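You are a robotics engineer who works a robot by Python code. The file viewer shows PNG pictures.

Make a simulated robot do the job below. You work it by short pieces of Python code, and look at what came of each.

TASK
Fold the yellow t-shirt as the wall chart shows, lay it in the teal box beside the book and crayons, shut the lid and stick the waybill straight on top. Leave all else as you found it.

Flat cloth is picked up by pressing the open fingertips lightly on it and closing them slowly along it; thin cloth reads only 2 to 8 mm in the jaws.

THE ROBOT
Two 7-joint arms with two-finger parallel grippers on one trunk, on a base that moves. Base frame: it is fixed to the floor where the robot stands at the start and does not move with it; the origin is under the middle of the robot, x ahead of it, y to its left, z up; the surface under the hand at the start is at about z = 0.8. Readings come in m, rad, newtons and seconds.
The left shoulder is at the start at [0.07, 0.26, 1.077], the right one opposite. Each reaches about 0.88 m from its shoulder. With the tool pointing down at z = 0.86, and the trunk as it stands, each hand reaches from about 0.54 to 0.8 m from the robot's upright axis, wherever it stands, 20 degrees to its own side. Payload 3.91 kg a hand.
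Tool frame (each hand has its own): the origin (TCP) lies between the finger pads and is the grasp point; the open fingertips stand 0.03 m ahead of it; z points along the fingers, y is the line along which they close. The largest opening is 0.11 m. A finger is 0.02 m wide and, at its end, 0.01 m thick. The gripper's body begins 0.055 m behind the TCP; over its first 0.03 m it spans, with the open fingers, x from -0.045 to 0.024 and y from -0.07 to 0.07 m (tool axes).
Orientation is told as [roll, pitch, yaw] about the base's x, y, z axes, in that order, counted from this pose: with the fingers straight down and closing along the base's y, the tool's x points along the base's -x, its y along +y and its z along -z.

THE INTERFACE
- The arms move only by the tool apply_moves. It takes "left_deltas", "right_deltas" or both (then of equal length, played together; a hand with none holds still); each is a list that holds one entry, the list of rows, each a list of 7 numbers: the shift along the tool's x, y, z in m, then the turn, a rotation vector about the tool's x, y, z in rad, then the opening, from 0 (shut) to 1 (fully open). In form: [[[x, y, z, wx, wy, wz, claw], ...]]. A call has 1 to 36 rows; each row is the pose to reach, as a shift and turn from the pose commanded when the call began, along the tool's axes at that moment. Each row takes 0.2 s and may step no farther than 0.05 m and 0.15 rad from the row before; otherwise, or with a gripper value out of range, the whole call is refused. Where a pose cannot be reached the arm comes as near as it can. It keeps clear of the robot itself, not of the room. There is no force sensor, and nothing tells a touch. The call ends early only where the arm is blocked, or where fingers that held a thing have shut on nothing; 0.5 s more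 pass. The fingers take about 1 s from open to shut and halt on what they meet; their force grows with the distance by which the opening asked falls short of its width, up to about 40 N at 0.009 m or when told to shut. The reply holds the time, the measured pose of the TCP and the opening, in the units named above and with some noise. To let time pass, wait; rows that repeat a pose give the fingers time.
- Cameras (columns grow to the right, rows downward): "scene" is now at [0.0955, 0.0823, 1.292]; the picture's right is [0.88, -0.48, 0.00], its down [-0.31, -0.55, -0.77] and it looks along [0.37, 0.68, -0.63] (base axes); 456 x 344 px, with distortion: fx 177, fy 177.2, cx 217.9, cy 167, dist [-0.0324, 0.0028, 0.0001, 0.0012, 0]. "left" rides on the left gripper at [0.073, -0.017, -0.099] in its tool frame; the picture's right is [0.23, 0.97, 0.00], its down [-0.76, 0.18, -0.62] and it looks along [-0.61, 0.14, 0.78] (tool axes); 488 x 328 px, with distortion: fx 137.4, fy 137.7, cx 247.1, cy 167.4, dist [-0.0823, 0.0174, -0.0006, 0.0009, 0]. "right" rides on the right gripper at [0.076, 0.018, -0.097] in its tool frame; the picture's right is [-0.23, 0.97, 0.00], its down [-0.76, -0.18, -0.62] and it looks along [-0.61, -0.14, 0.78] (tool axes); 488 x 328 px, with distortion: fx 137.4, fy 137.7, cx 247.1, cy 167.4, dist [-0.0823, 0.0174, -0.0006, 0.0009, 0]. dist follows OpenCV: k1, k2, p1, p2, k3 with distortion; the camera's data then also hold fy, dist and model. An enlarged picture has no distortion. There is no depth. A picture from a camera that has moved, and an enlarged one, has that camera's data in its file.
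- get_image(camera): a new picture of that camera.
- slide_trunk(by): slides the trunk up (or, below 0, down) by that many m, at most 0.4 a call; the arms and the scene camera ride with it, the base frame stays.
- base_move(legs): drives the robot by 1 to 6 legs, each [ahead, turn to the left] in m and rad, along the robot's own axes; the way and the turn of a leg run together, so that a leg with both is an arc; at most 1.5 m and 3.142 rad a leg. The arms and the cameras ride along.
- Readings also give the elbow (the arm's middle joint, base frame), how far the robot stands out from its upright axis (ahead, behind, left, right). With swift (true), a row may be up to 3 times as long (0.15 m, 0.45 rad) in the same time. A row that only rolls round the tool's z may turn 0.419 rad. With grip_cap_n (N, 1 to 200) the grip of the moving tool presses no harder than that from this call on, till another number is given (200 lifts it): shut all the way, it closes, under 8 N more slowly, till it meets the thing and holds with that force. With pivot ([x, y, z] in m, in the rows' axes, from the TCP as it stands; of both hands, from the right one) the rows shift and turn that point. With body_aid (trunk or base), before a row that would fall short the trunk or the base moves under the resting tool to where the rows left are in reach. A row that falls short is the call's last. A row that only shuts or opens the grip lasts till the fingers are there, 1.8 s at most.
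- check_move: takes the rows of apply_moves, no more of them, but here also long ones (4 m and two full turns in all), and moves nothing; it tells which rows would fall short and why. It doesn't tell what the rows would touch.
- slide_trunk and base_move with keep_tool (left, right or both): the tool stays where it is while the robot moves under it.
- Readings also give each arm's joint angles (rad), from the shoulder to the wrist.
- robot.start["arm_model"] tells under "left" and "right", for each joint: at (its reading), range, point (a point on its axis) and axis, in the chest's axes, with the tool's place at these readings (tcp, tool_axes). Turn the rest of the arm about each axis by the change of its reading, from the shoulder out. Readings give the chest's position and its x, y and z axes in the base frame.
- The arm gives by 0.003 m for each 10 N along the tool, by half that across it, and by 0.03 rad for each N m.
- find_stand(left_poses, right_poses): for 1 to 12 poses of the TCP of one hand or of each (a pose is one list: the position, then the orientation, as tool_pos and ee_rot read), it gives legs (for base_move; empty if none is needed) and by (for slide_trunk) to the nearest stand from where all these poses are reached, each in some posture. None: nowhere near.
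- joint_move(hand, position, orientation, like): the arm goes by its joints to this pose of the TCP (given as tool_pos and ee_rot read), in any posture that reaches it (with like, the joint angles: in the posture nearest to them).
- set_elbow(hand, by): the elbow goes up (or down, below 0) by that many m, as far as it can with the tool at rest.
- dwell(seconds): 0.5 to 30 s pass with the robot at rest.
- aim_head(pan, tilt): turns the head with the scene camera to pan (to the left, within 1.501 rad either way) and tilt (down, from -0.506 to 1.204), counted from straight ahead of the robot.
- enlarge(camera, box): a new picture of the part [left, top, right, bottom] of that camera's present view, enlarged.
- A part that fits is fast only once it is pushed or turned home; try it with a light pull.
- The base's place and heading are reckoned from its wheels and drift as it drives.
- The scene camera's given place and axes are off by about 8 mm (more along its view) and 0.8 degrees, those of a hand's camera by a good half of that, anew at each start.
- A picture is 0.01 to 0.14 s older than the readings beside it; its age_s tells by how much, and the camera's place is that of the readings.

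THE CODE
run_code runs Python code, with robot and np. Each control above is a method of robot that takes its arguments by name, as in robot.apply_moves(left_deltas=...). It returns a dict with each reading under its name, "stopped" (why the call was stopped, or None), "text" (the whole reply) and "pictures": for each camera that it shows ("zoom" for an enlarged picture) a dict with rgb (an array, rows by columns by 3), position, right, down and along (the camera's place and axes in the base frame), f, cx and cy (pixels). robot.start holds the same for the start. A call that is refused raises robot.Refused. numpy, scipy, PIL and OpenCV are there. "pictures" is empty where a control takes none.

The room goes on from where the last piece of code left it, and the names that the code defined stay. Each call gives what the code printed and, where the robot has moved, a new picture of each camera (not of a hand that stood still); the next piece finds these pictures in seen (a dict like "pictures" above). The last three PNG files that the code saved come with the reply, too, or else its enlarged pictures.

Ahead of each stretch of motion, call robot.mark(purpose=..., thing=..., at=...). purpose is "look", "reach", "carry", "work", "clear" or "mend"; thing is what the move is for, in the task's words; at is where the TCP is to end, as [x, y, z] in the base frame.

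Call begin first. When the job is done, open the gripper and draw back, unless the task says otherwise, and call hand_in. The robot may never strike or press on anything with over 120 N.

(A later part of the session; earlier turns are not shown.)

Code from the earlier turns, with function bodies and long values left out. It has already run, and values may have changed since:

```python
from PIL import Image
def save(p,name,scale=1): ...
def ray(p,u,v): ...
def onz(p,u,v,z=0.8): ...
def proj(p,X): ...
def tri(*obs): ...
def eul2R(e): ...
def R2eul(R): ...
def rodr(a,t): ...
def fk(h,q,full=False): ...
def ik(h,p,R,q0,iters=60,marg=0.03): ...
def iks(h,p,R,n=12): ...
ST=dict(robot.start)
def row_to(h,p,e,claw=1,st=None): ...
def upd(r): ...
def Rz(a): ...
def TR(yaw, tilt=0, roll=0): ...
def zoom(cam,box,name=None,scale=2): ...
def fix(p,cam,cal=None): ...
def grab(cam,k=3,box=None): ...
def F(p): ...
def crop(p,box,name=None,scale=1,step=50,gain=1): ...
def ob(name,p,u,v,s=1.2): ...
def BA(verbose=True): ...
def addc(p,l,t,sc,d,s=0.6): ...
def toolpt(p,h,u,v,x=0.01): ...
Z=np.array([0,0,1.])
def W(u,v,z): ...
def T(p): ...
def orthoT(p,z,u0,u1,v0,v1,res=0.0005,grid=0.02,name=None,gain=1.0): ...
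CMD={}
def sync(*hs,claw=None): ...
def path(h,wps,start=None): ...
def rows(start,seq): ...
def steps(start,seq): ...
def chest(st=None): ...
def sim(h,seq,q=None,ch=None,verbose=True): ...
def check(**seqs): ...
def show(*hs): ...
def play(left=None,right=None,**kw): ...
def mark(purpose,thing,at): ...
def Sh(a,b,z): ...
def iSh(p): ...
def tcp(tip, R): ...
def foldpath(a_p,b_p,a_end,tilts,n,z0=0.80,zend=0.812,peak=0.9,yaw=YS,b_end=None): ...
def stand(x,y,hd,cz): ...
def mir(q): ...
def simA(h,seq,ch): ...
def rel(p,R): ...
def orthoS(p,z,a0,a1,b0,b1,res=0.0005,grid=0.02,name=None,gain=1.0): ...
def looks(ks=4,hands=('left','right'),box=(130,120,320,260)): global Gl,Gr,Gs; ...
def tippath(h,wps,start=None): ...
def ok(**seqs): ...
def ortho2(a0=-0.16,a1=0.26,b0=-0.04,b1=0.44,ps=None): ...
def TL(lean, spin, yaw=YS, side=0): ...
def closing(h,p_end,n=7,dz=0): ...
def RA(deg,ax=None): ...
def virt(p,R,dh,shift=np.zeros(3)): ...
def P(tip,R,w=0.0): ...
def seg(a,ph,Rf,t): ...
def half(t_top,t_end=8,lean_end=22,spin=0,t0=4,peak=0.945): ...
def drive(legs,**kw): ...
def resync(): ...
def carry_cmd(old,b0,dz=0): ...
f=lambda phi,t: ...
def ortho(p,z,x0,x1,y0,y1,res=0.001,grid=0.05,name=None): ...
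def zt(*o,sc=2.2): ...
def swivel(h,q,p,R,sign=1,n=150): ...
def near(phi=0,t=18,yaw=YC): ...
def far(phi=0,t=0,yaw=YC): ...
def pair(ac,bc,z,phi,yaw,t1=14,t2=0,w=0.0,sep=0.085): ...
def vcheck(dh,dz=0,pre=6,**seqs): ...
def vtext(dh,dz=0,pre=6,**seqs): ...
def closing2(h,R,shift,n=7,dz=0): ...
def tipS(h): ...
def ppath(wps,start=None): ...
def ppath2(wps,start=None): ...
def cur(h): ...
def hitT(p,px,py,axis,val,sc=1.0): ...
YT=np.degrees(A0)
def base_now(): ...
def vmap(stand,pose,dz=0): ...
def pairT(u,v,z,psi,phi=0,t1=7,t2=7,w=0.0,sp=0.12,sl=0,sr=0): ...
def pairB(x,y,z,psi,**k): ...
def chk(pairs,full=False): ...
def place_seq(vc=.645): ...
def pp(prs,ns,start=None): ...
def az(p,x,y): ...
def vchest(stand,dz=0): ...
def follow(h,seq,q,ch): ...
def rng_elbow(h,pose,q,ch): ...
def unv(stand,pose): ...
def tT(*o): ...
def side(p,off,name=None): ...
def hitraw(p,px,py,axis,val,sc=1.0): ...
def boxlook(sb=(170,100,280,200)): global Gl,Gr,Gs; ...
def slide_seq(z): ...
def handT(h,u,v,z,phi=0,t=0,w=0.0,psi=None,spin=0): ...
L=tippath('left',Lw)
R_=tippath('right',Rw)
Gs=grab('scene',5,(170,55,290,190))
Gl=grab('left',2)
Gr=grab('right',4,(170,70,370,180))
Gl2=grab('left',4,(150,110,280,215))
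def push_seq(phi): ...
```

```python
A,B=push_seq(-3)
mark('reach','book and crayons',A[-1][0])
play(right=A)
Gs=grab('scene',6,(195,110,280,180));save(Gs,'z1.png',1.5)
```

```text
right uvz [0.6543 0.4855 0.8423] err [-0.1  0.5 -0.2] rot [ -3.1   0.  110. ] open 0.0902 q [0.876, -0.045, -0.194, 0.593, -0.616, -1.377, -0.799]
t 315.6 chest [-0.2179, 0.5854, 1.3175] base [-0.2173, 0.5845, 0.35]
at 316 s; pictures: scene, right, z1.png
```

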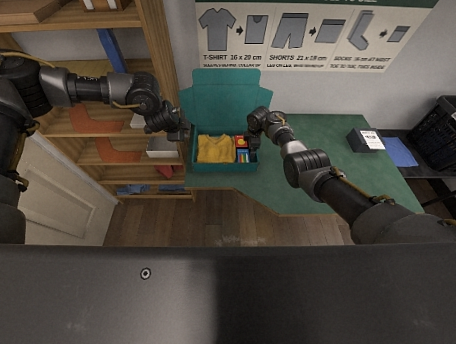

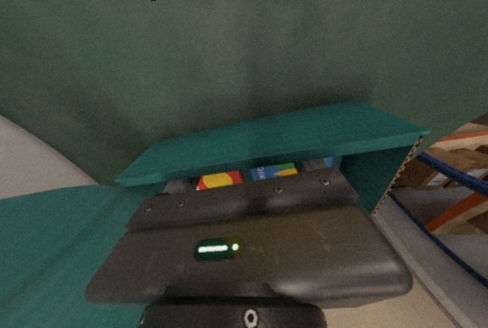

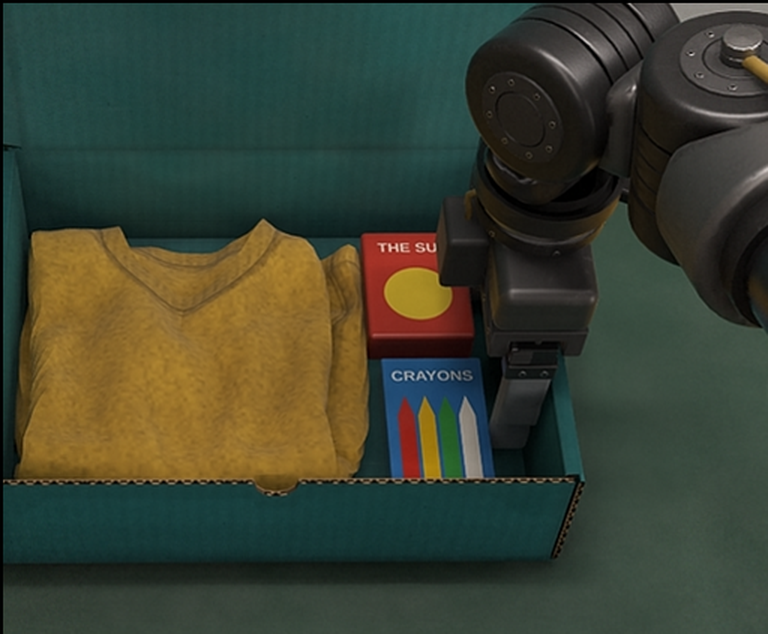

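```python
mark('work','book and crayons',B[-1][0])
play(right=B)
Gs=grab('scene',6,(185,110,270,180));save(Gs,'z1.png',1.5)
Gl2=grab('left',4,(150,110,280,215));save(Gl2,'z2.png',1.5)
Image.fromarray(np.hstack([orthoT(p,0.822,.52,.78,.45,.77,res=0.0005) for p in(Gs,Gl2)])).save('z3.png')
```

```text
right uvz [0.6542 0.5114 0.8422] err [ 0.2  0.4 -0.3] rot [ -3.   0. 110.] open 0.0902 q [0.899, -0.086, -0.23, 0.541, -0.564, -1.353, -0.801]
t 317.3 chest [-0.2179, 0.5854, 1.3175] base [-0.2173, 0.5845, 0.35]
at 317 s; pictures: scene, right, z1.png, z2.png, z3.png
```

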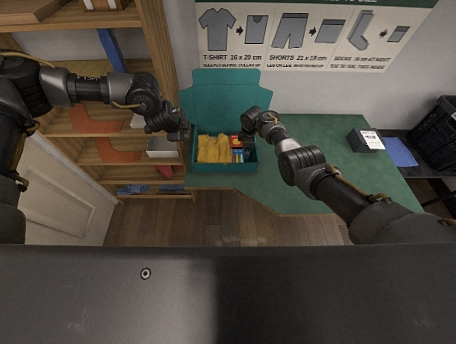

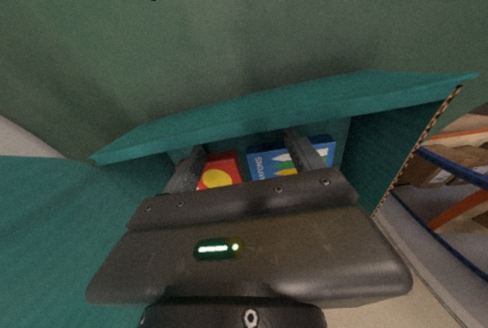

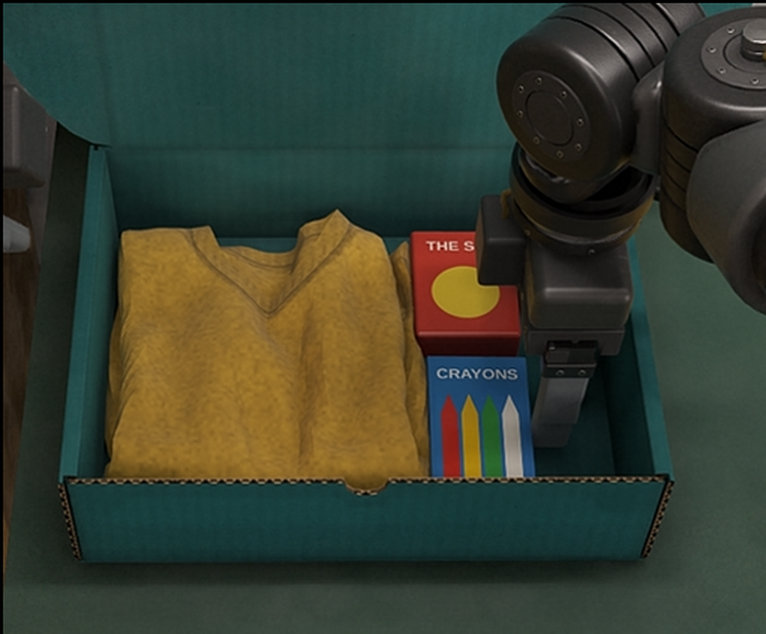

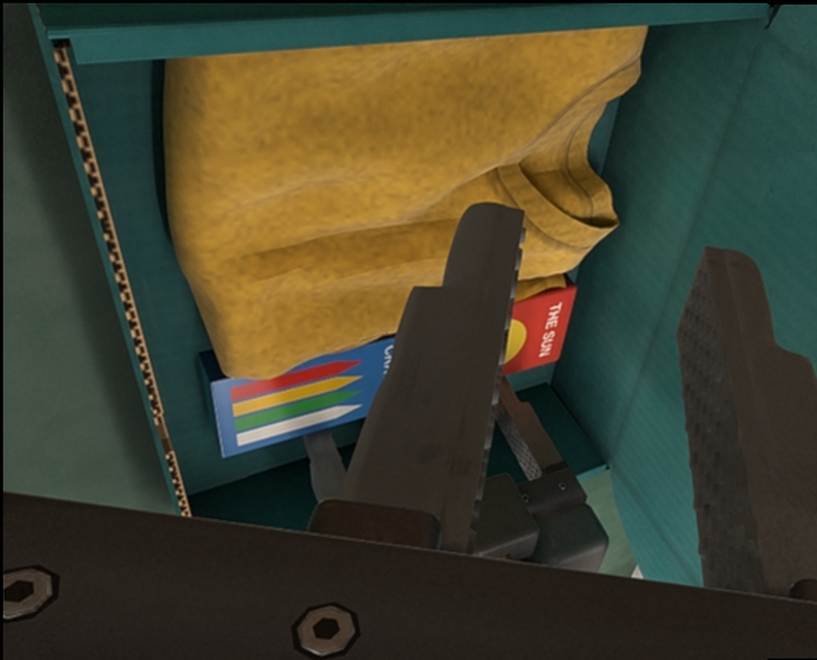

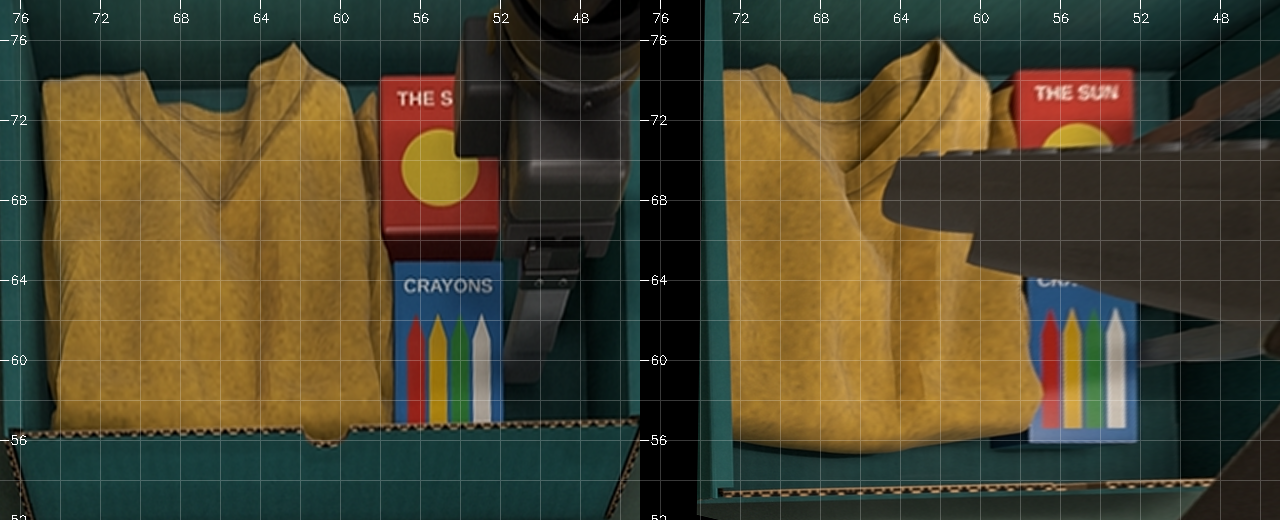

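```python
Gs=grab('scene',6,(172,60,282,178));save(Gs,'z1.png',1.3)
Gl=grab('left',3,(240,80,420,260));save(Gl,'z2.png',1.5)
print(Gs['rgb'].shape,Gl['rgb'].shape)
```

```text
(717, 668, 3) (595, 596, 3)
at 317 s; pictures: z1.png, z2.png
```

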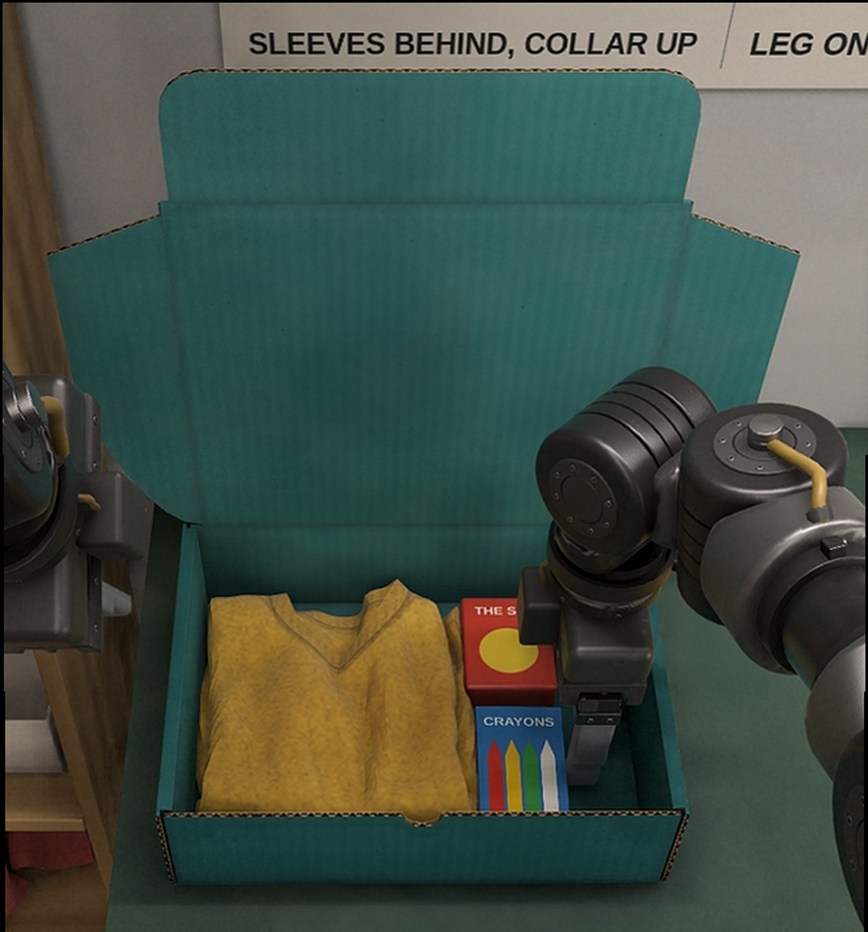

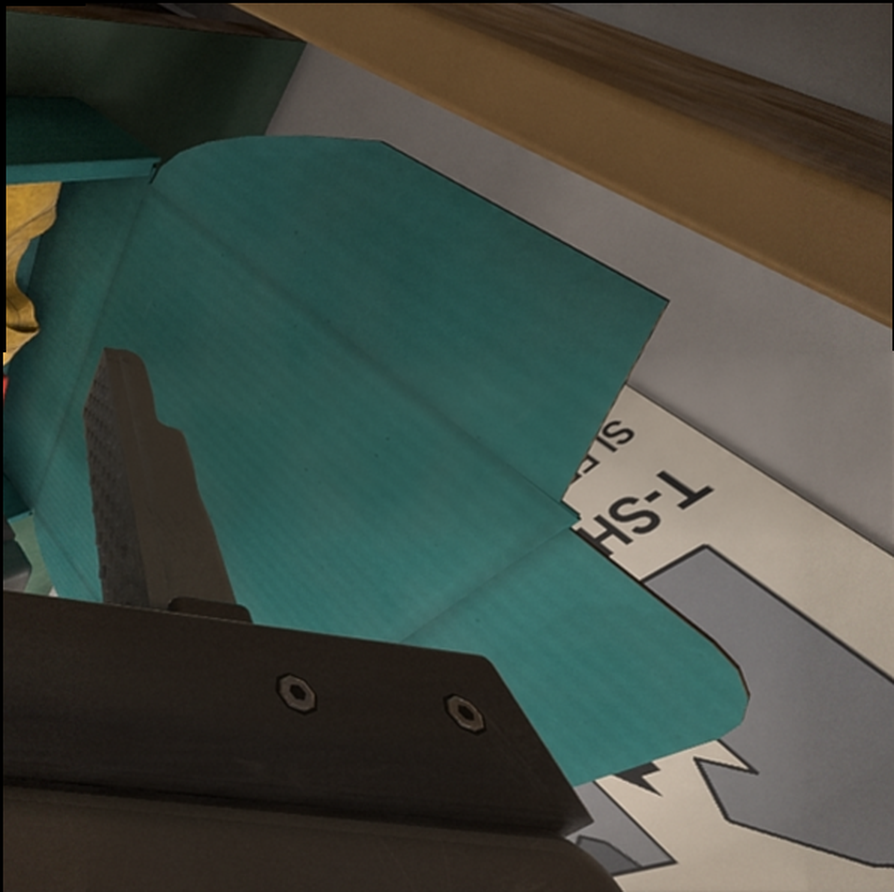

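```python
print('wing corner',tT((Gs,48,256,1.3),(Gl,667,300,1.5)))
print('wing root',tT((Gs,160,217,1.3),(Gl,561,499,1.5)))
print('lid corner',tT((Gs,159,203,1.3),(Gl,579,516,1.5)))
print('hinge L',tT((Gs,190,526,1.3),(Gl,150,182,1.5)))
for nm,px in dict(frontL=(163,812),frontR=(686,810)).items(): print(nm,hitT(Gs,*px,2,.875,1.3))
def planeview(p,o,ex,ey,x0,x1,y0,y1,res=0.0005,grid=0.02):
    "picture of the plane through o: ex up, ey to the left"
    q=dict(F(p));M=np.array([ex,ey,np.cross(ex,ey)]);q['position']=M@(q['position']-o)
    for k in('right','down','along'): q[k]=M@q[k]
    return ortho(q,0,x0,x1,y0,y1,res,grid)
YB=YT+1.4;Ub=Rz(np.radians(YB))[:,0];Vb=Rz(np.radians(YB))[:,1]
HG=W(.759,.614,.877)
Image.fromarray(np.hstack([planeview(p,HG,Z,Vb,-.02,.30,-.21,.21,.0006) for p in(Gs,Gl)])).save('z1.png')
```

```text
wing corner (array([0.757 , 0.815 , 1.0659]), array([0.0019, 0.0019]))
wing root (array([0.7583, 0.7524, 1.0884]), array([0.002, 0.002]))
lid corner (array([0.7588, 0.7518, 1.0955]), array([0.0016, 0.0016]))
hinge L (array([0.7487, 0.7574, 0.8798]), array([0.0011, 0.0011]))
frontL [0.528 0.754 0.875]
frontR [0.535 0.462 0.875]
at 317 s; pictures: z1.png
```

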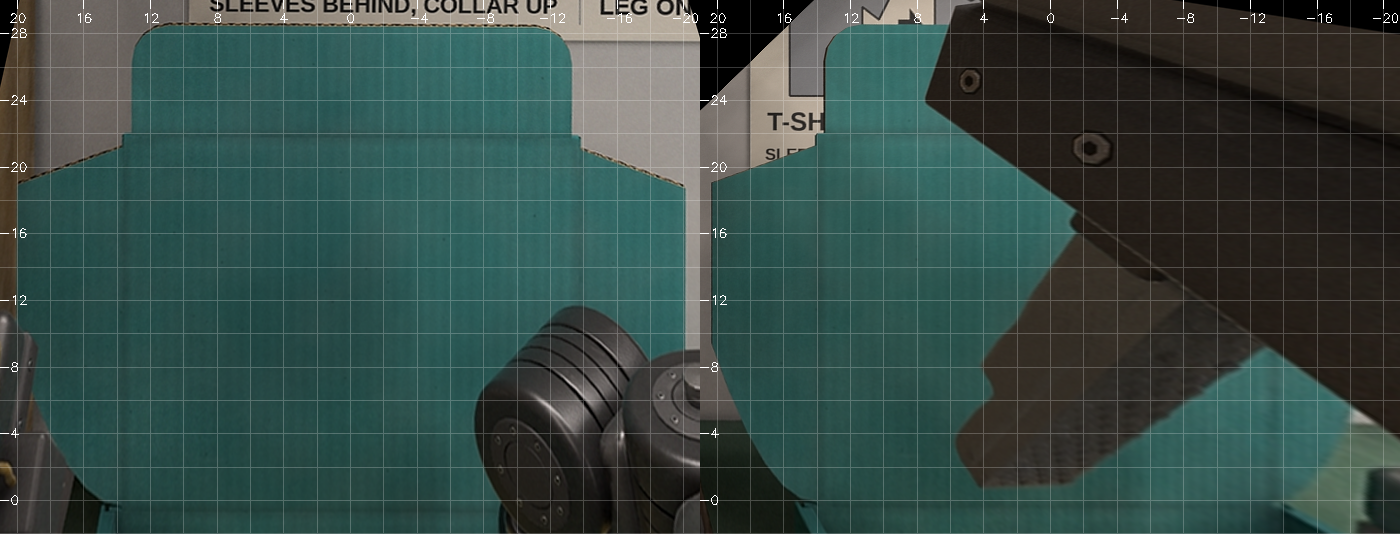

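```python
HG=W(.759,.614,.875)
def es(th): th=np.radians(th);return -np.cos(th)*Ub+np.sin(th)*Z
def en(th): th=np.radians(th);return -np.sin(th)*Ub-np.cos(th)*Z
def wing(h,th,al,ga=10,w=.007,s=.18,d=.036,thh=None,back=0.0):
    "fingertips astride the wing's top edge"
    sg=1 if h=='left' else -1;a=np.radians(al);g=np.radians(ga);thh=th if thh is None else thh
    ew=lambda t:sg*np.cos(a)*Vb+np.sin(a)*en(t)
    tip=HG+s*es(th)+sg*.1365*Vb+d*ew(th)
    z=-(np.cos(g)*es(thh)+np.sin(g)*ew(thh));x=np.cos(g)*ew(thh)-np.sin(g)*es(thh)
    return (tip-back*z,np.c_[x,np.cross(z,x),z],w)
def flap(h,th,be,y,w=.007,r=.044,dp=0,back=0.0):
    "fingertips astride the tuck flap's free edge, camera outward"
    sg=1 if h=='left' else -1
    tip=HG+.221*es(th)+r*es(th-be)+y*Vb;z=-es(th-be+dp);x=sg*Vb
    return (tip-back*z,np.c_[x,np.cross(z,x),z],w)
def tp(h,poses,start=None):
    return [(p-0.03*R[:,2],R,w/0.11) for p,R,w in poses]
def lin(a,b,n,ease=True):
    t=np.arange(1,n+1)/n
    if ease: t=t*t*(3-2*t)*0.6+0.4*t
    return [np.array(a,float)+(np.array(b,float)-np.array(a,float))*k for k in t]
E=wing('right',91,0,10,.035,s=.202,thh=64)
R1=tippath('right',[handT('right',.654,.503,.90,-8,0,.085)+(4,),handT('right',.67,.47,1.03,-22,6,.05)+(5,),(E[0]-.04*E[1][:,2],E[1],.035,5)])
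R2=tippath('right',[(E[0]+.02*E[1][:,2],E[1],.035,4)],start=R1[-1])
R3=tp('right',[wing('right',t,0,10,w,thh=64+(88-t)*.15) for t,w in lin((88,.034),(68,.008),7)])
R4=tp('right',[wing('right',68,a,g,.007) for a,g in lin((0,10),(100,22),15)])
R5=tp('right',[wing('right',t,a,20,.007) for t,a in lin((68,100),(33,92),9)])
o=follow('right',R1+R2+R3+R4+R5,np.array(ST['right_joint angles']),chest())
for i in (3,8,13,17,24,31,39,44,48): print(i,o[i][0],o[i][1].round(2),o[i][2].round(2),o[i][3].round(2))
print(steps(CMD['right'],R1+R2+R3+R4+R5),ok(right=R1+R2+R3+R4+R5))
EL=wing('left',68,0,5,.03,back=.05)
L1=tippath('left',[EL+(8,)]);L2=tippath('left',[wing('left',68,0,5,.008)+(5,)],start=L1[-1])
L4=tp('left',[wing('left',68,a,g,.007) for a,g in lin((0,5),(100,22),15)])
L5=tp('left',[wing('left',t,a,20,.007) for t,a in lin((68,100),(33,92),9)])
o=follow('left',L1+L2+L4+L5,np.array(ST['left_joint angles']),chest())
for i in (7,12,19,27,32,36): print(i,o[i][0],o[i][1].round(2),o[i][2].round(2),o[i][3].round(2))
print(steps(CMD['left'],L1+L2+L4+L5),ok(left=L1+L2+L4+L5))
```

```text
3 True [ 0.8  -0.12  0.    0.99 -0.84 -1.7  -0.67] [0.35 0.42 1.08] [0.58 0.44 1.1 ]
8 True [ 0.74 -0.17  0.08  1.51 -0.28 -1.87 -1.32] [0.33 0.43 1.06] [0.53 0.43 1.18]
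13 True [ 1.02 -0.12  0.22  1.21 -0.24 -1.78 -1.46] [0.39 0.41 1.15] [0.6  0.39 1.26]
17 True [ 1.01 -0.1   0.18  1.02 -0.22 -1.59 -1.45] [0.39 0.41 1.14] [0.61 0.39 1.22]
24 True [ 0.82 -0.17  0.23  1.42 -0.26 -1.83 -1.46] [0.35 0.43 1.08] [0.55 0.39 1.19]
31 True [ 0.64 -0.16  0.05  1.67  0.18 -1.72 -0.98] [0.3  0.43 1.03] [0.5  0.42 1.16]
39 True [ 0.68  0.17 -0.74  1.73  0.71 -1.61  0.2 ] [0.31 0.33 1.04] [0.46 0.49 1.13]
44 True [ 0.63  0.42 -1.23  1.89  1.02 -1.21  0.36] [0.28 0.24 1.04] [0.36 0.46 1.04]
48 True [ 0.53  0.44 -1.42  1.76  1.2  -0.76  0.37] [0.24 0.24 1.01] [0.31 0.45 0.96]
(np.float64(0.028715014891676376), 0.15218875161749082) True
7 True [ 1.8   0.32 -1.87  1.36 -1.13 -0.03  1.05] [0.4  0.98 1.39] [0.56 0.81 1.36]
12 True [ 1.72  0.27 -1.91  1.24 -1.05 -0.04  0.98] [0.41 0.97 1.36] [0.58 0.81 1.32]
19 True [ 1.59  0.42 -1.71  1.53 -1.03 -0.38  1.8 ] [0.4  1.02 1.32] [0.53 0.83 1.29]
27 True [ 1.44  0.24 -1.55  1.55 -1.37 -0.87  2.97] [0.41 0.95 1.27] [0.51 0.74 1.26]
32 True [ 1.27  0.31 -1.71  1.8  -1.13 -1.4   2.92] [0.39 0.98 1.21] [0.44 0.76 1.16]
36 True [ 1.39  0.13 -2.35  1.76 -0.6  -1.66  2.97] [0.41 0.92 1.23] [0.39 0.75 1.06]
(np.float64(0.01887101497697163), 0.153270570962767) True
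at 317 s; pictures: scene
```

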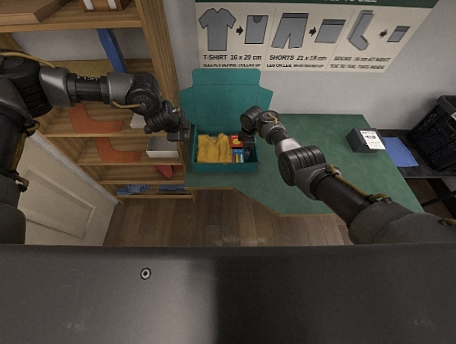

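```python
c,Rc=chest();q=np.array(ST['left_joint angles'])
def sw(h,pose,q,sign):
    tr=swivel(h,q,Rc.T@(pose[0]-c),Rc.T@pose[1],sign);return tr
for nm,pose,qq in(('now',CMD['left'],q),('end',L5[-1],o[-1][1])):
    for sg in (1,-1):
        tr=sw('left',pose,qq,sg);print(nm,sg,len(tr),tr[-1][0].round(2),T(c+Rc@tr[-1][1]).round(2))
for phi,t in((-34,25),(-45,20),(-50,10),(-45,30)):
    s=tippath('left',[handT('left',.60,.79,1.04,phi,t,.03)+(6,)]);oo=follow('left',s,q,chest())
    tr=sw('left',s[-1],oo[-1][1],-1);zs=[T(c+Rc@x[1])[2] for x in tr];print(phi,t,len(tr),tr[int(np.argmin(zs))][0].round(2),round(min(zs),2),'max|q5|',max(abs(x[0][4]) for x in tr[:int(np.argmin(zs))+1]).round(2))
print(robot.check_move(left_deltas=[rows(CMD['left'],[L1[-1],L2[-1],L4[7],L4[-1],L5[4],L5[-1]])])['text'])
```

```text
now 1 20 [ 1.96  0.19 -2.54  1.86 -0.47 -0.43  1.48] [0.4  0.95 1.44]
now -1 23 [ 1.17  0.46 -1.15  1.76 -1.44 -0.8   0.99] [0.37 1.03 1.19]
end 1 15 [ 1.45  0.09 -2.54  1.78 -0.07 -1.65  2.64] [0.42 0.91 1.25]
end -1 1 [ 1.39  0.13 -2.35  1.76 -0.6  -1.66  2.97] [0.41 0.92 1.23]
-34 25 35 [ 0.92  0.52 -0.63  1.79 -1.44 -0.61  0.59] 1.13 max|q5| 1.44
-45 20 41 [ 0.76  0.44 -0.47  1.92 -1.44 -0.89  0.46] 1.08 max|q5| 1.44
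-50 10 35 [ 0.86  0.46 -0.73  1.97 -1.44 -1.12  0.69] 1.11 max|q5| 1.44
-45 30 48 [ 0.64  0.37 -0.21  1.86 -1.44 -0.74  0.19] 1.05 max|q5| 1.44
every row is in reach
at 317 s; pictures: scene
```

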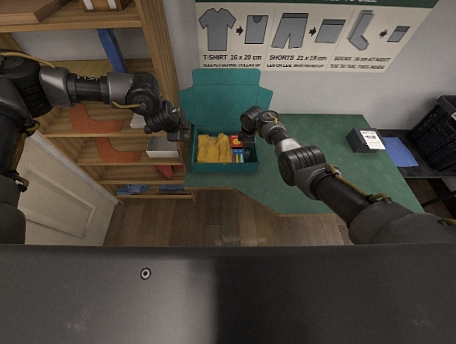

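```python
mark('reach','lid',R1[-1][0])
play(right=R1)
print(T(ST['right_elbow']))
Gs=grab('scene',5,(172,45,300,178));save(Gs,'z1.png',1.3)
Gr=grab('right',3,(130,40,370,230));save(Gr,'z2.png',1.4)
```

```text
right uvz [0.7369 0.4287 1.1392] err [ 0.1 -0.   0.3] rot [-26.2  -9.3 114.3] open 0.0352 q [1.08, -0.127, 0.398, 1.117, -0.801, -1.789, -1.03]
t 320.8 chest [-0.2181, 0.5856, 1.3168] base [-0.2173, 0.5845, 0.35]
[0.4006 0.4096 1.165 ]
at 321 s; pictures: scene, right, z1.png, z2.png
```

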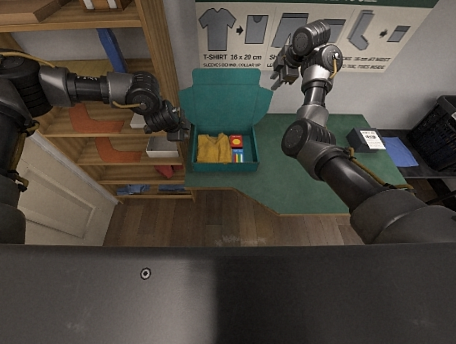

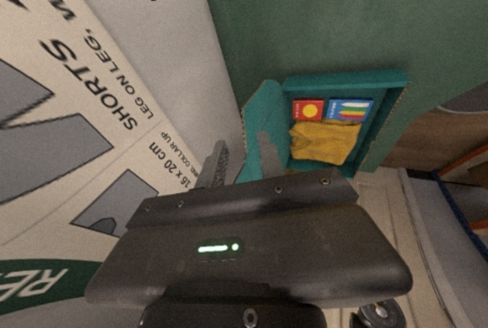

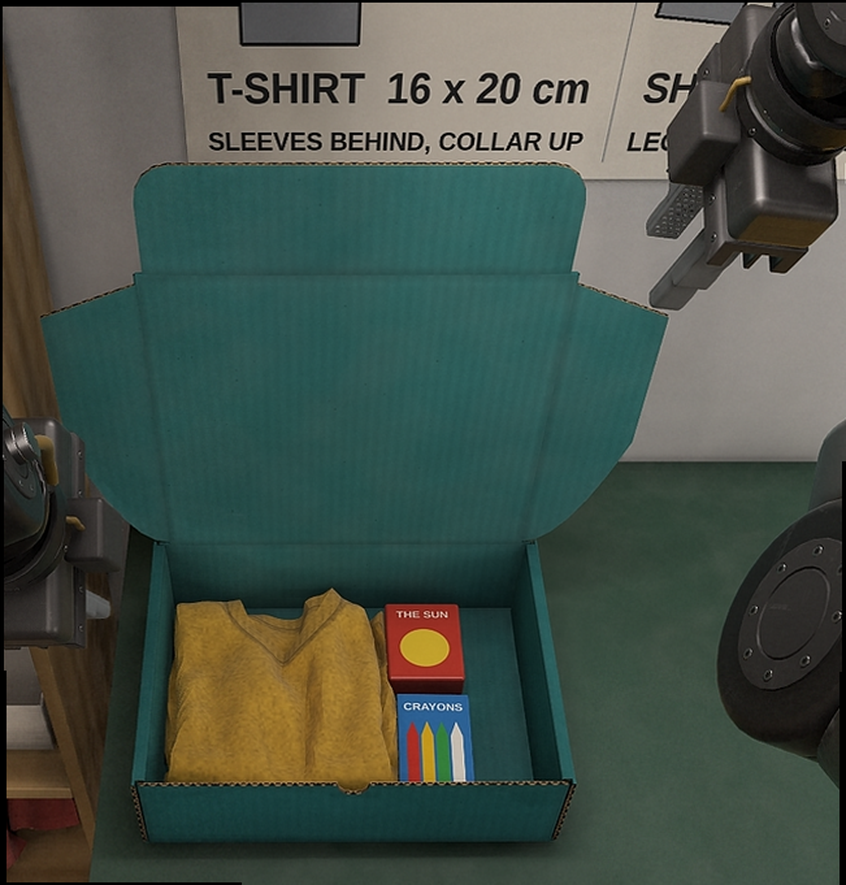

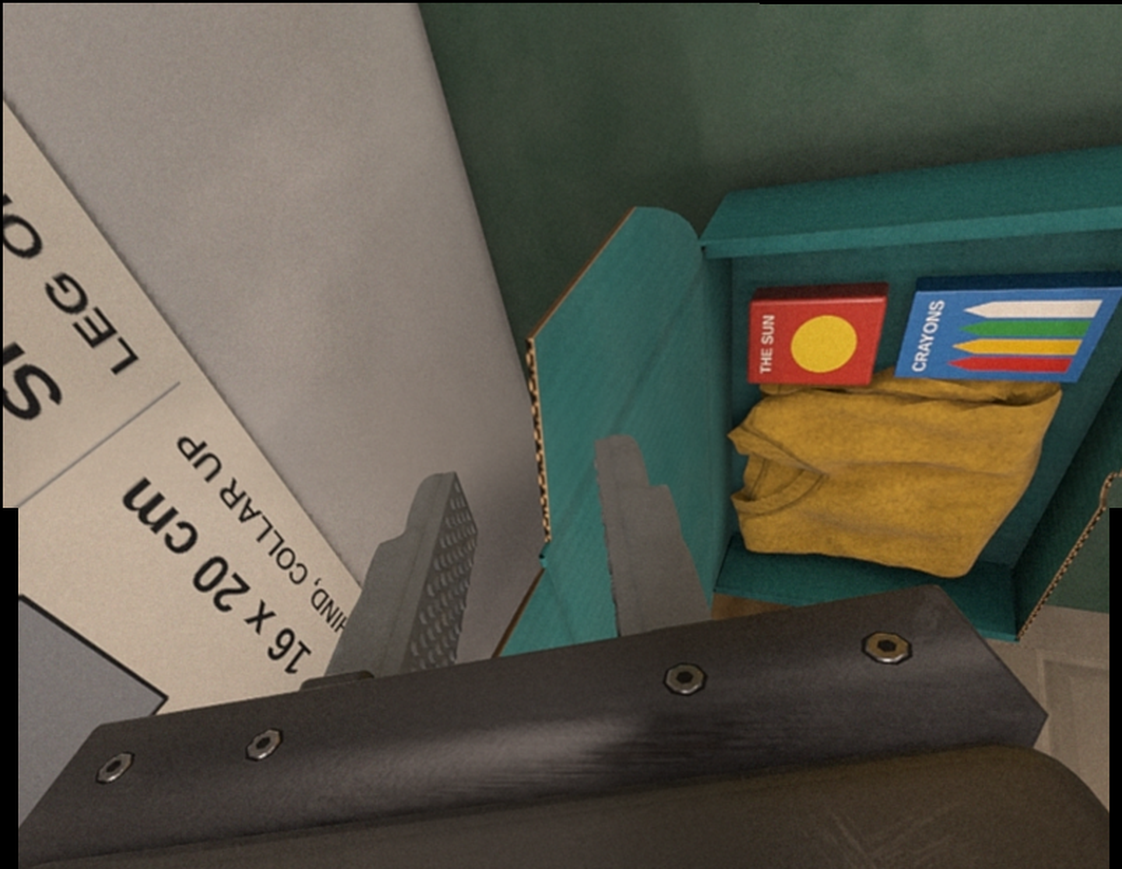

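```python
def LB(X):
    "box axes: along Ub from the hinge, along Vb, height"
    d=W(*X)-HG;return np.round([d@Ub,d@Vb,d[2]],4)
for nm,a,b_ in(('corner',(668,315),(532,338)),('root',(579,285),(547,541)),('lid corner',(579,273),(543,556)),('hinge R',(527,543),(705,247))):
    X,e=tT((Gs,*a,1.3),(Gr,*b_,1.4));print(nm,X,LB(X),e)
Image.fromarray(np.hstack([orthoT(p,0.822,.52,.78,.50,.77,res=0.0005) for p in(Gs,Gr)])).save('z3.png')
```

```text
corner [0.7658 0.4145 1.0667] [ 0.0019 -0.1996  0.1917] [0.0018 0.0018]
root [0.7643 0.4756 1.0893] [ 0.0019 -0.1385  0.2143] [0.0031 0.0031]
lid corner [0.7639 0.4768 1.0964] [ 0.0015 -0.1373  0.2214] [0.0021 0.0021]
hinge R [0.7661 0.4721 0.8672] [ 0.0036 -0.142  -0.0078] [0.0005 0.0005]
at 321 s; pictures: z3.png
```

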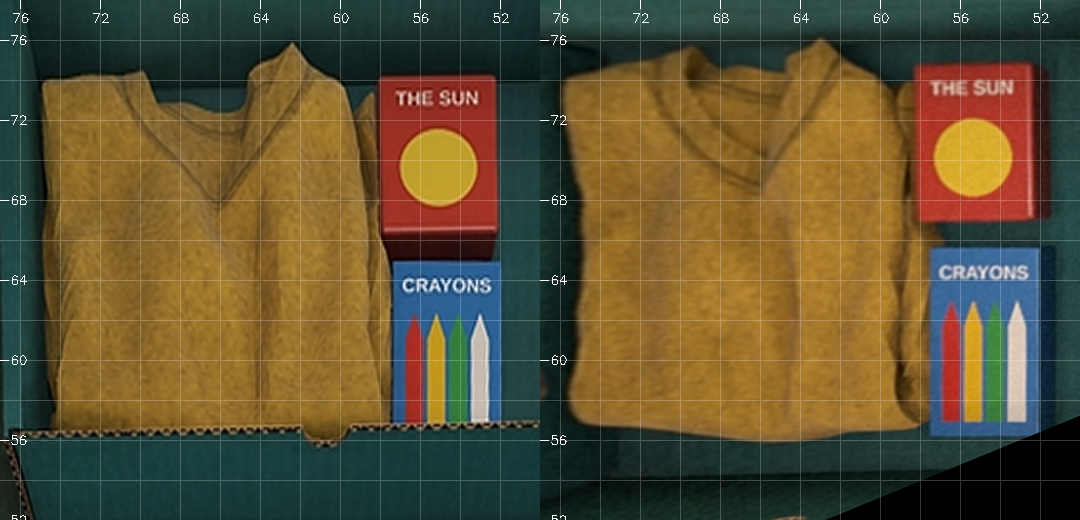

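```python
R2=tippath('right',[(E[0]+.02*E[1][:,2],E[1],.034,4)])
mark('work','lid',R3[-1][0])
play(right=R2+R3)
def lidlook(sb=(165,45,300,178),hands=('left','right')):
    global Gs,Gl,Gr
    Gs=grab('scene',5,sb);save(Gs,'z1.png',1.3);ims=[]
    if 'left' in hands: Gl=grab('left',2,(0,0,488,250));ims.append(Gl['rgb'][:520,:1050])
    if 'right' in hands: Gr=grab('right',2,(0,0,488,250));ims.append(Gr['rgb'][:520,:1050])
    if ims: Image.fromarray(np.vstack(ims)).save('z2.png')
lidlook()
```

```text
right uvz [0.6849 0.4344 1.0691] err [0.5 0.  0. ] rot [-23.3  -9.2 114.1] open 0.0084 q [0.89, -0.218, 0.476, 1.337, -0.88, -1.869, -1.047]
t 323.8 chest [-0.2179, 0.5854, 1.3168] base [-0.2173, 0.5845, 0.35]
at 324 s; pictures: scene, right, z1.png, z2.png
```

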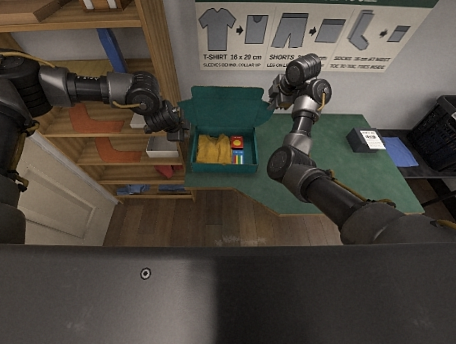

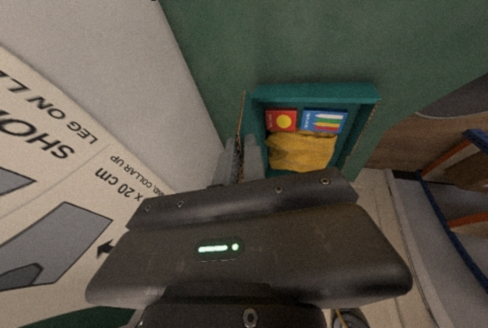

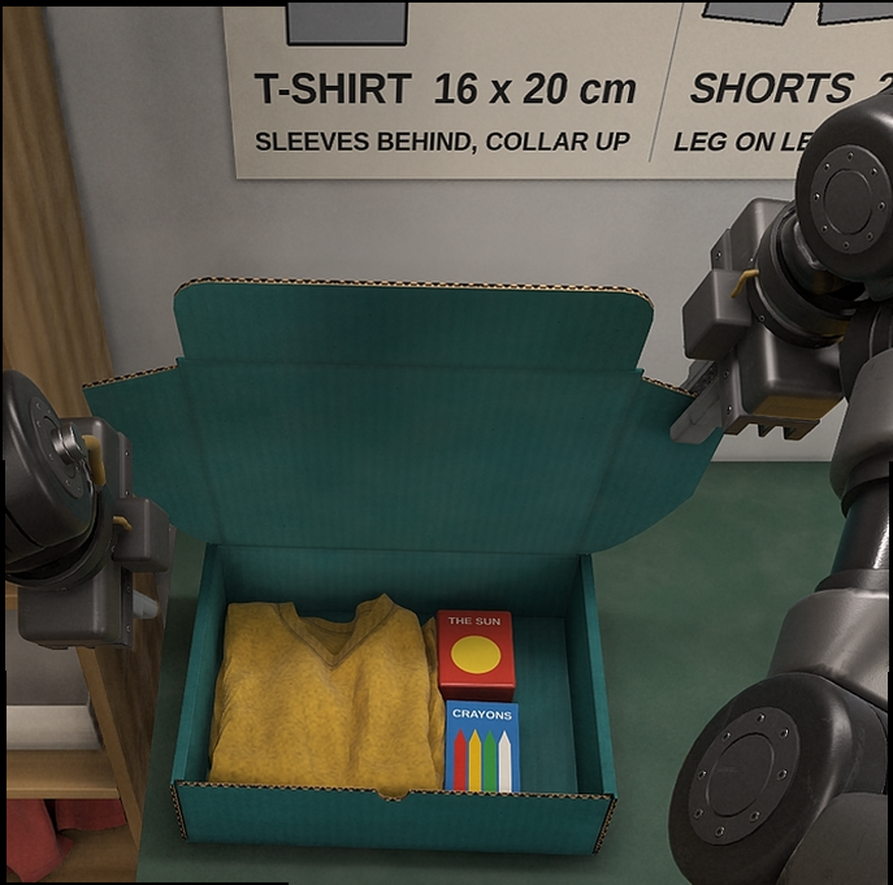

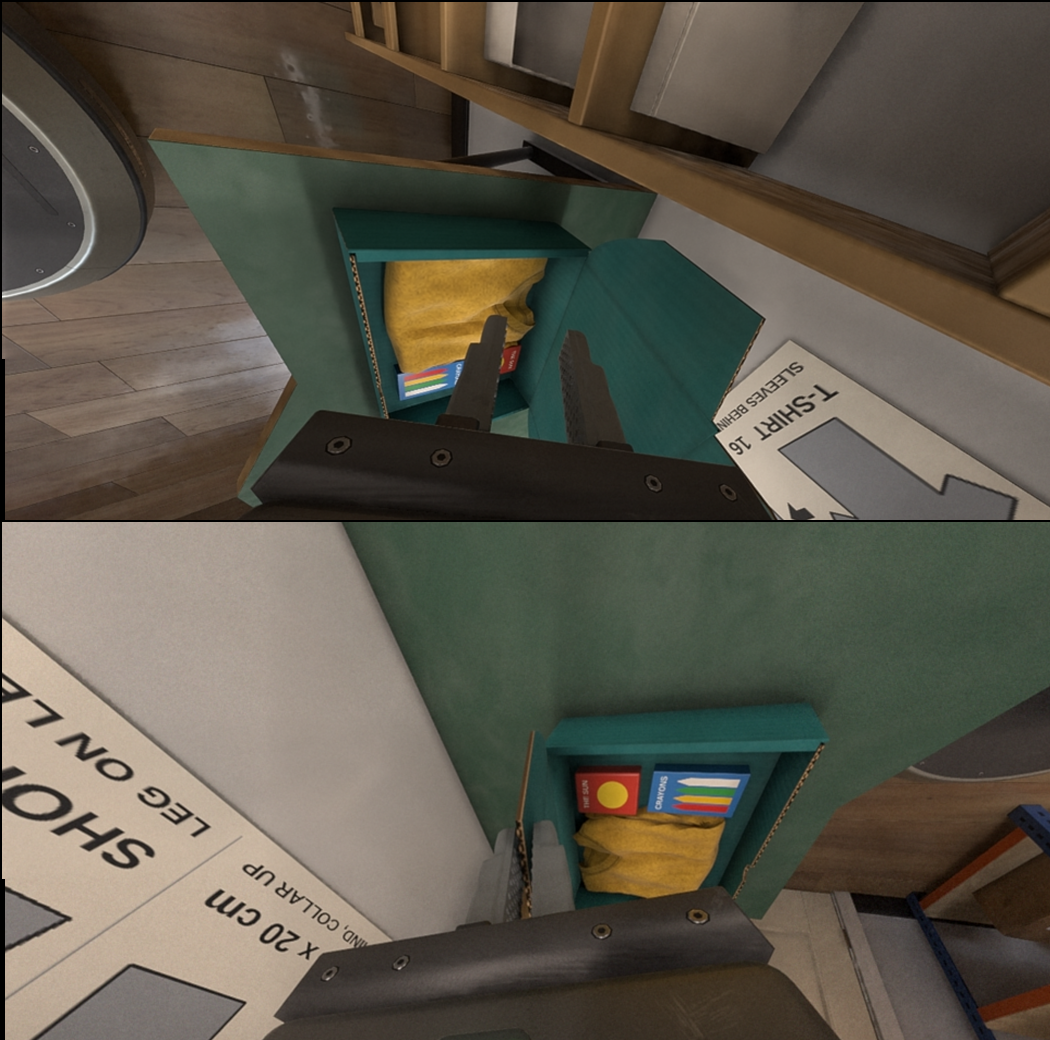

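```python
def boxframe(pl_,pr_,sc=1.3):
    a=hitT(Gs,*pl_,2,.875,sc);b=hitT(Gs,*pr_,2,.875,sc);d=a-b
    return a,b,np.degrees(np.arctan2(-d[0],d[1])),(a+b)/2
print('before',boxframe.__name__,'[.528,.754] [.535,.462] 1.4')
print(boxframe((174,781),(615,795)))
Gl=grab('left',4,(240,90,380,230));save(Gl,'z2.png',1.5)
Gs=grab('scene',6,(170,78,290,178));save(Gs,'z1.png',1.6)
Image.fromarray(np.hstack([orthoT(p,0.875,.48,.80,.42,.80,res=0.0006) for p in(Gs,Gr)])).save('z3.png')
```

```text
before boxframe [.528,.754] [.535,.462] 1.4
(array([0.529, 0.76 , 0.875]), array([0.523, 0.467, 0.875]), np.float64(-1.1731284513092515), array([0.526 , 0.6135, 0.875 ]))
at 324 s; pictures: z2.png, z1.png, z3.png
```

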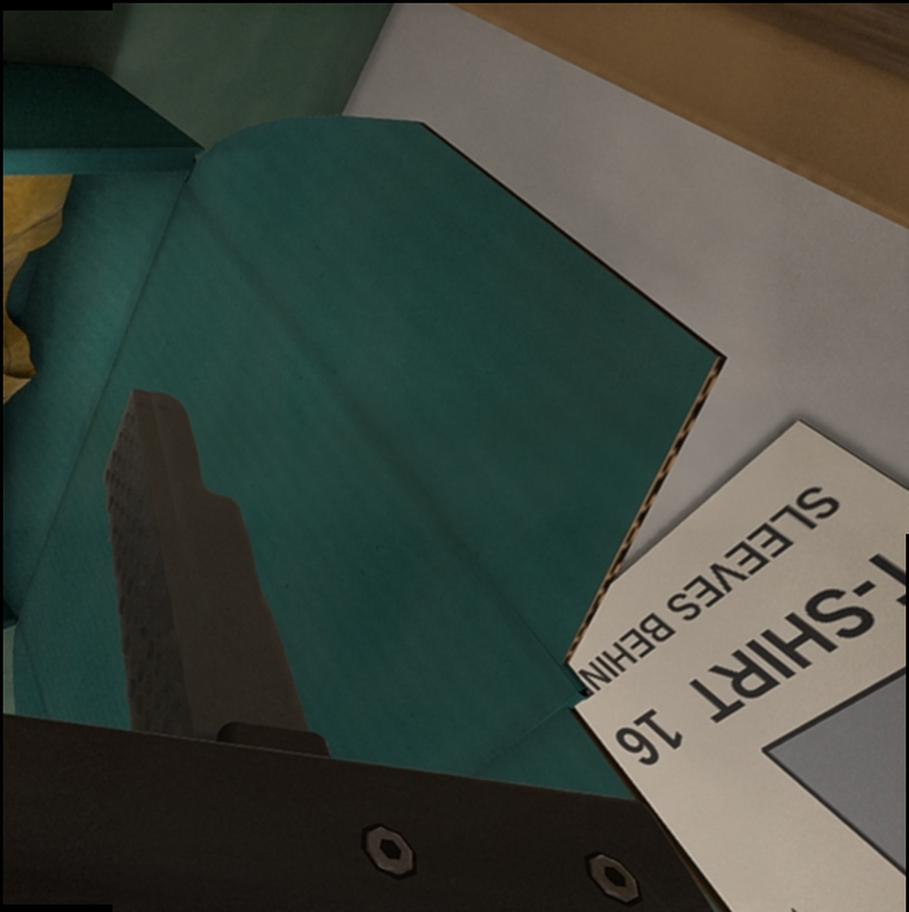

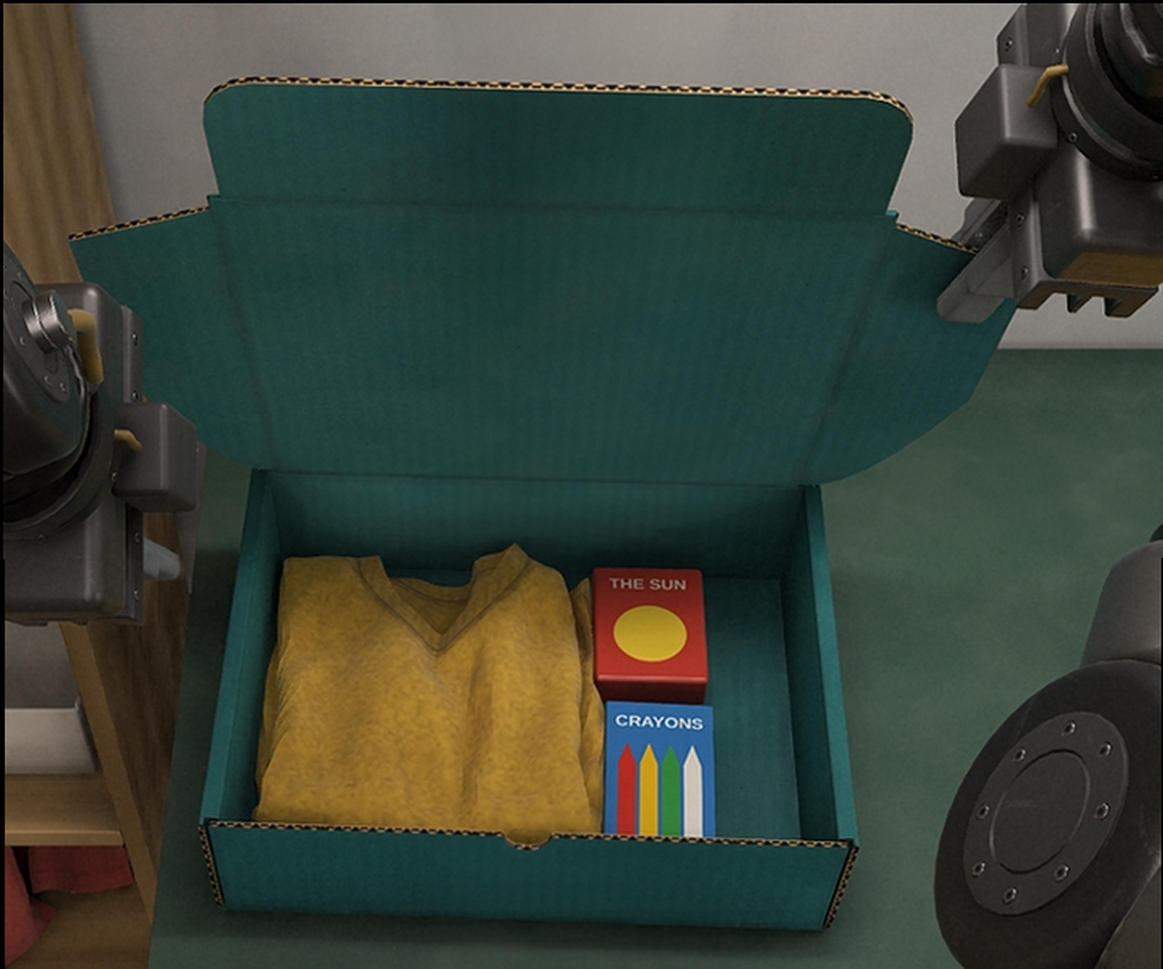

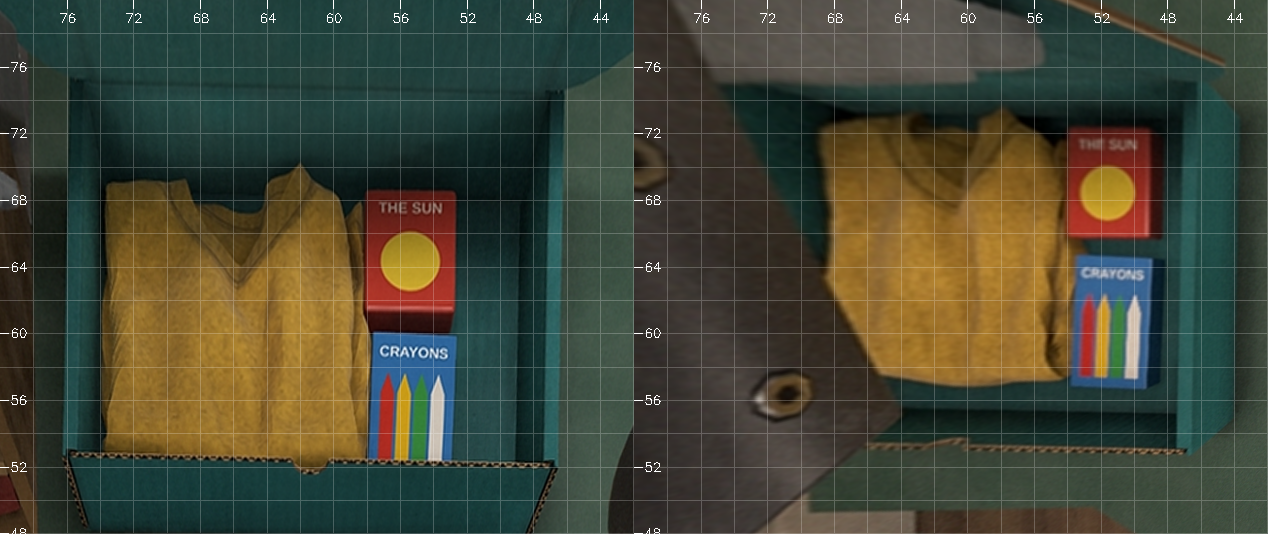

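```python
def setbox(u,v,yaw):
    global HG,Ub,Vb,YB
    YB=YT+yaw;Ub=Rz(np.radians(YB))[:,0];Vb=Rz(np.radians(YB))[:,1];HG=W(u,v,.875)
setbox(.7534,.6085,-1.3)
for nm,a,b_ in(('corner',(69,239),(722,356)),('root',(210,208),(568,663)),('lid corner',(208,196),(586,695))):
    X,e=tT((Gs,*a,1.6),(Gl,*b_,1.5));l=LB(X);print(nm,X,l,e,'theta',np.degrees(np.arctan2(l[2],-l[0])).round(1),'s',np.hypot(l[0],l[2]).round(4))
p,R,_=CMD['right'];l=LB(T(p+.03*R[:,2]));print('right tip',l,np.degrees(np.arctan2(l[2],-l[0])),np.hypot(l[0],l[2]))
```

```text
corner [0.6999 0.8116 1.0572] [-0.0581  0.2018  0.1822] [0.0017 0.0017] theta 72.3 s 0.1912
root [0.6918 0.7487 1.079 ] [-0.0648  0.1388  0.204 ] [0.0019 0.0019] theta 72.4 s 0.214
lid corner [0.6892 0.7481 1.086 ] [-0.0674  0.1381  0.211 ] [0.0015 0.0015] theta 72.3 s 0.2215
right tip [-0.0538 -0.1699  0.1669] 72.13334054318493 0.175356921733931
at 324 s; pictures: none, as the robot has not moved
```

```python
Gl0=grab('left',2,(0,0,488,250));G0=grab('scene',4,(130,0,200,190))
save(G0,'z1.png',1.2)
# the shelf unit's front right edge is vertical: cross the two bearings
def bearing(p,x,y,sc=1):
    o,d=ray(F(p),(x+.5)/sc-.5,(y+.5)/sc-.5);return T(o)[:2],T(d)[:2]
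def cross2(a,b):
    t=np.linalg.solve(np.c_[a[1],-b[1]],b[0]-a[0]);return a[0]+t[0]*a[1]
def camball(pose):
    p,R,_=pose;return T(p+R@np.array([.085,-.02,-.114])).round(3)
for thh,g in((72,5),(62,5),(62,0),(58,3)):
    s=tp('left',[wing('left',72,0,g,thh=thh),wing('left',72,15,g+3,thh=thh+2),wing('left',72,30,g+6,thh=thh+4)]);print(thh,g,[camball(x) for x in s])
Image.fromarray(Gl0['rgb']).save('z2.png')
```

```text
72 5 [array([0.643, 0.881, 1.169]), array([0.614, 0.878, 1.156]), array([0.586, 0.866, 1.144])]
62 5 [array([0.622, 0.881, 1.157]), array([0.596, 0.879, 1.141]), array([0.569, 0.866, 1.125])]
62 0 [array([0.618, 0.869, 1.164]), array([0.595, 0.868, 1.15 ]), array([0.57 , 0.857, 1.136])]
58 3 [array([0.613, 0.877, 1.154]), array([0.589, 0.875, 1.137]), array([0.564, 0.863, 1.121])]
at 324 s; pictures: z1.png, z2.png
```

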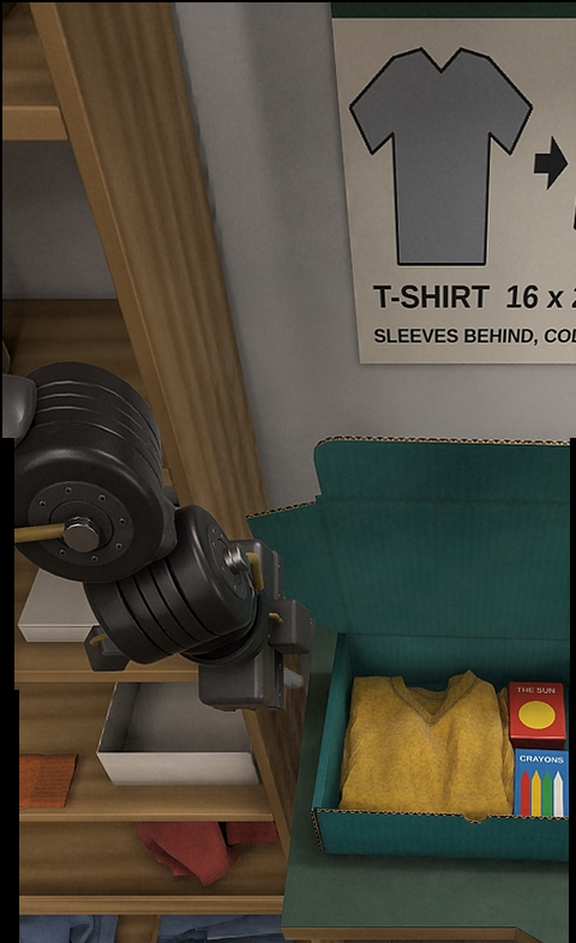

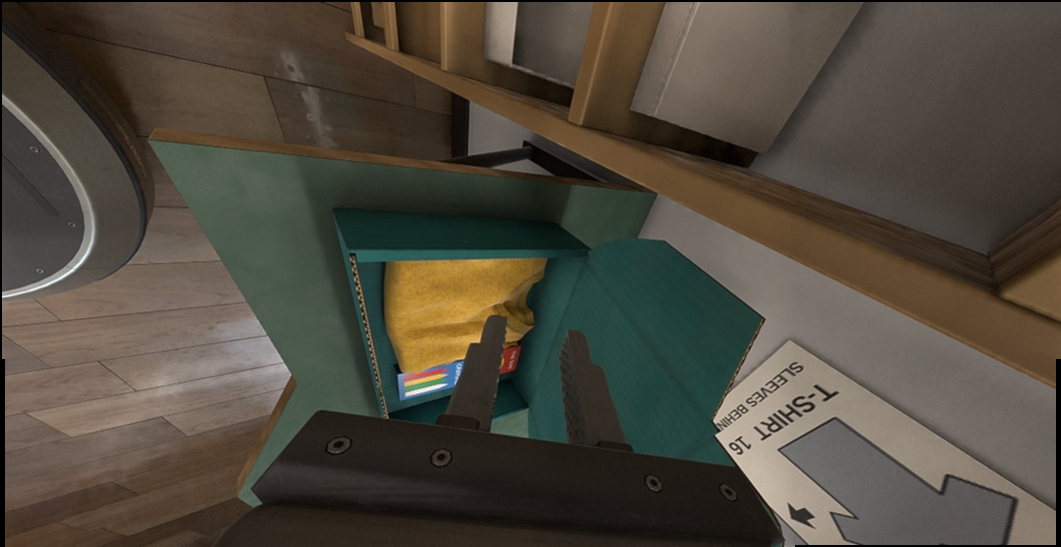

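```python
print(cross2(bearing(G0,100,190,1.2),bearing(Gl0,900,320)),cross2(bearing(G0,280,840,1.2),bearing(Gl0,500,122)))
```

```text
[0.6722 0.843 ] [0.6446 0.8455]
at 324 s; pictures: none, as the robot has not moved
```

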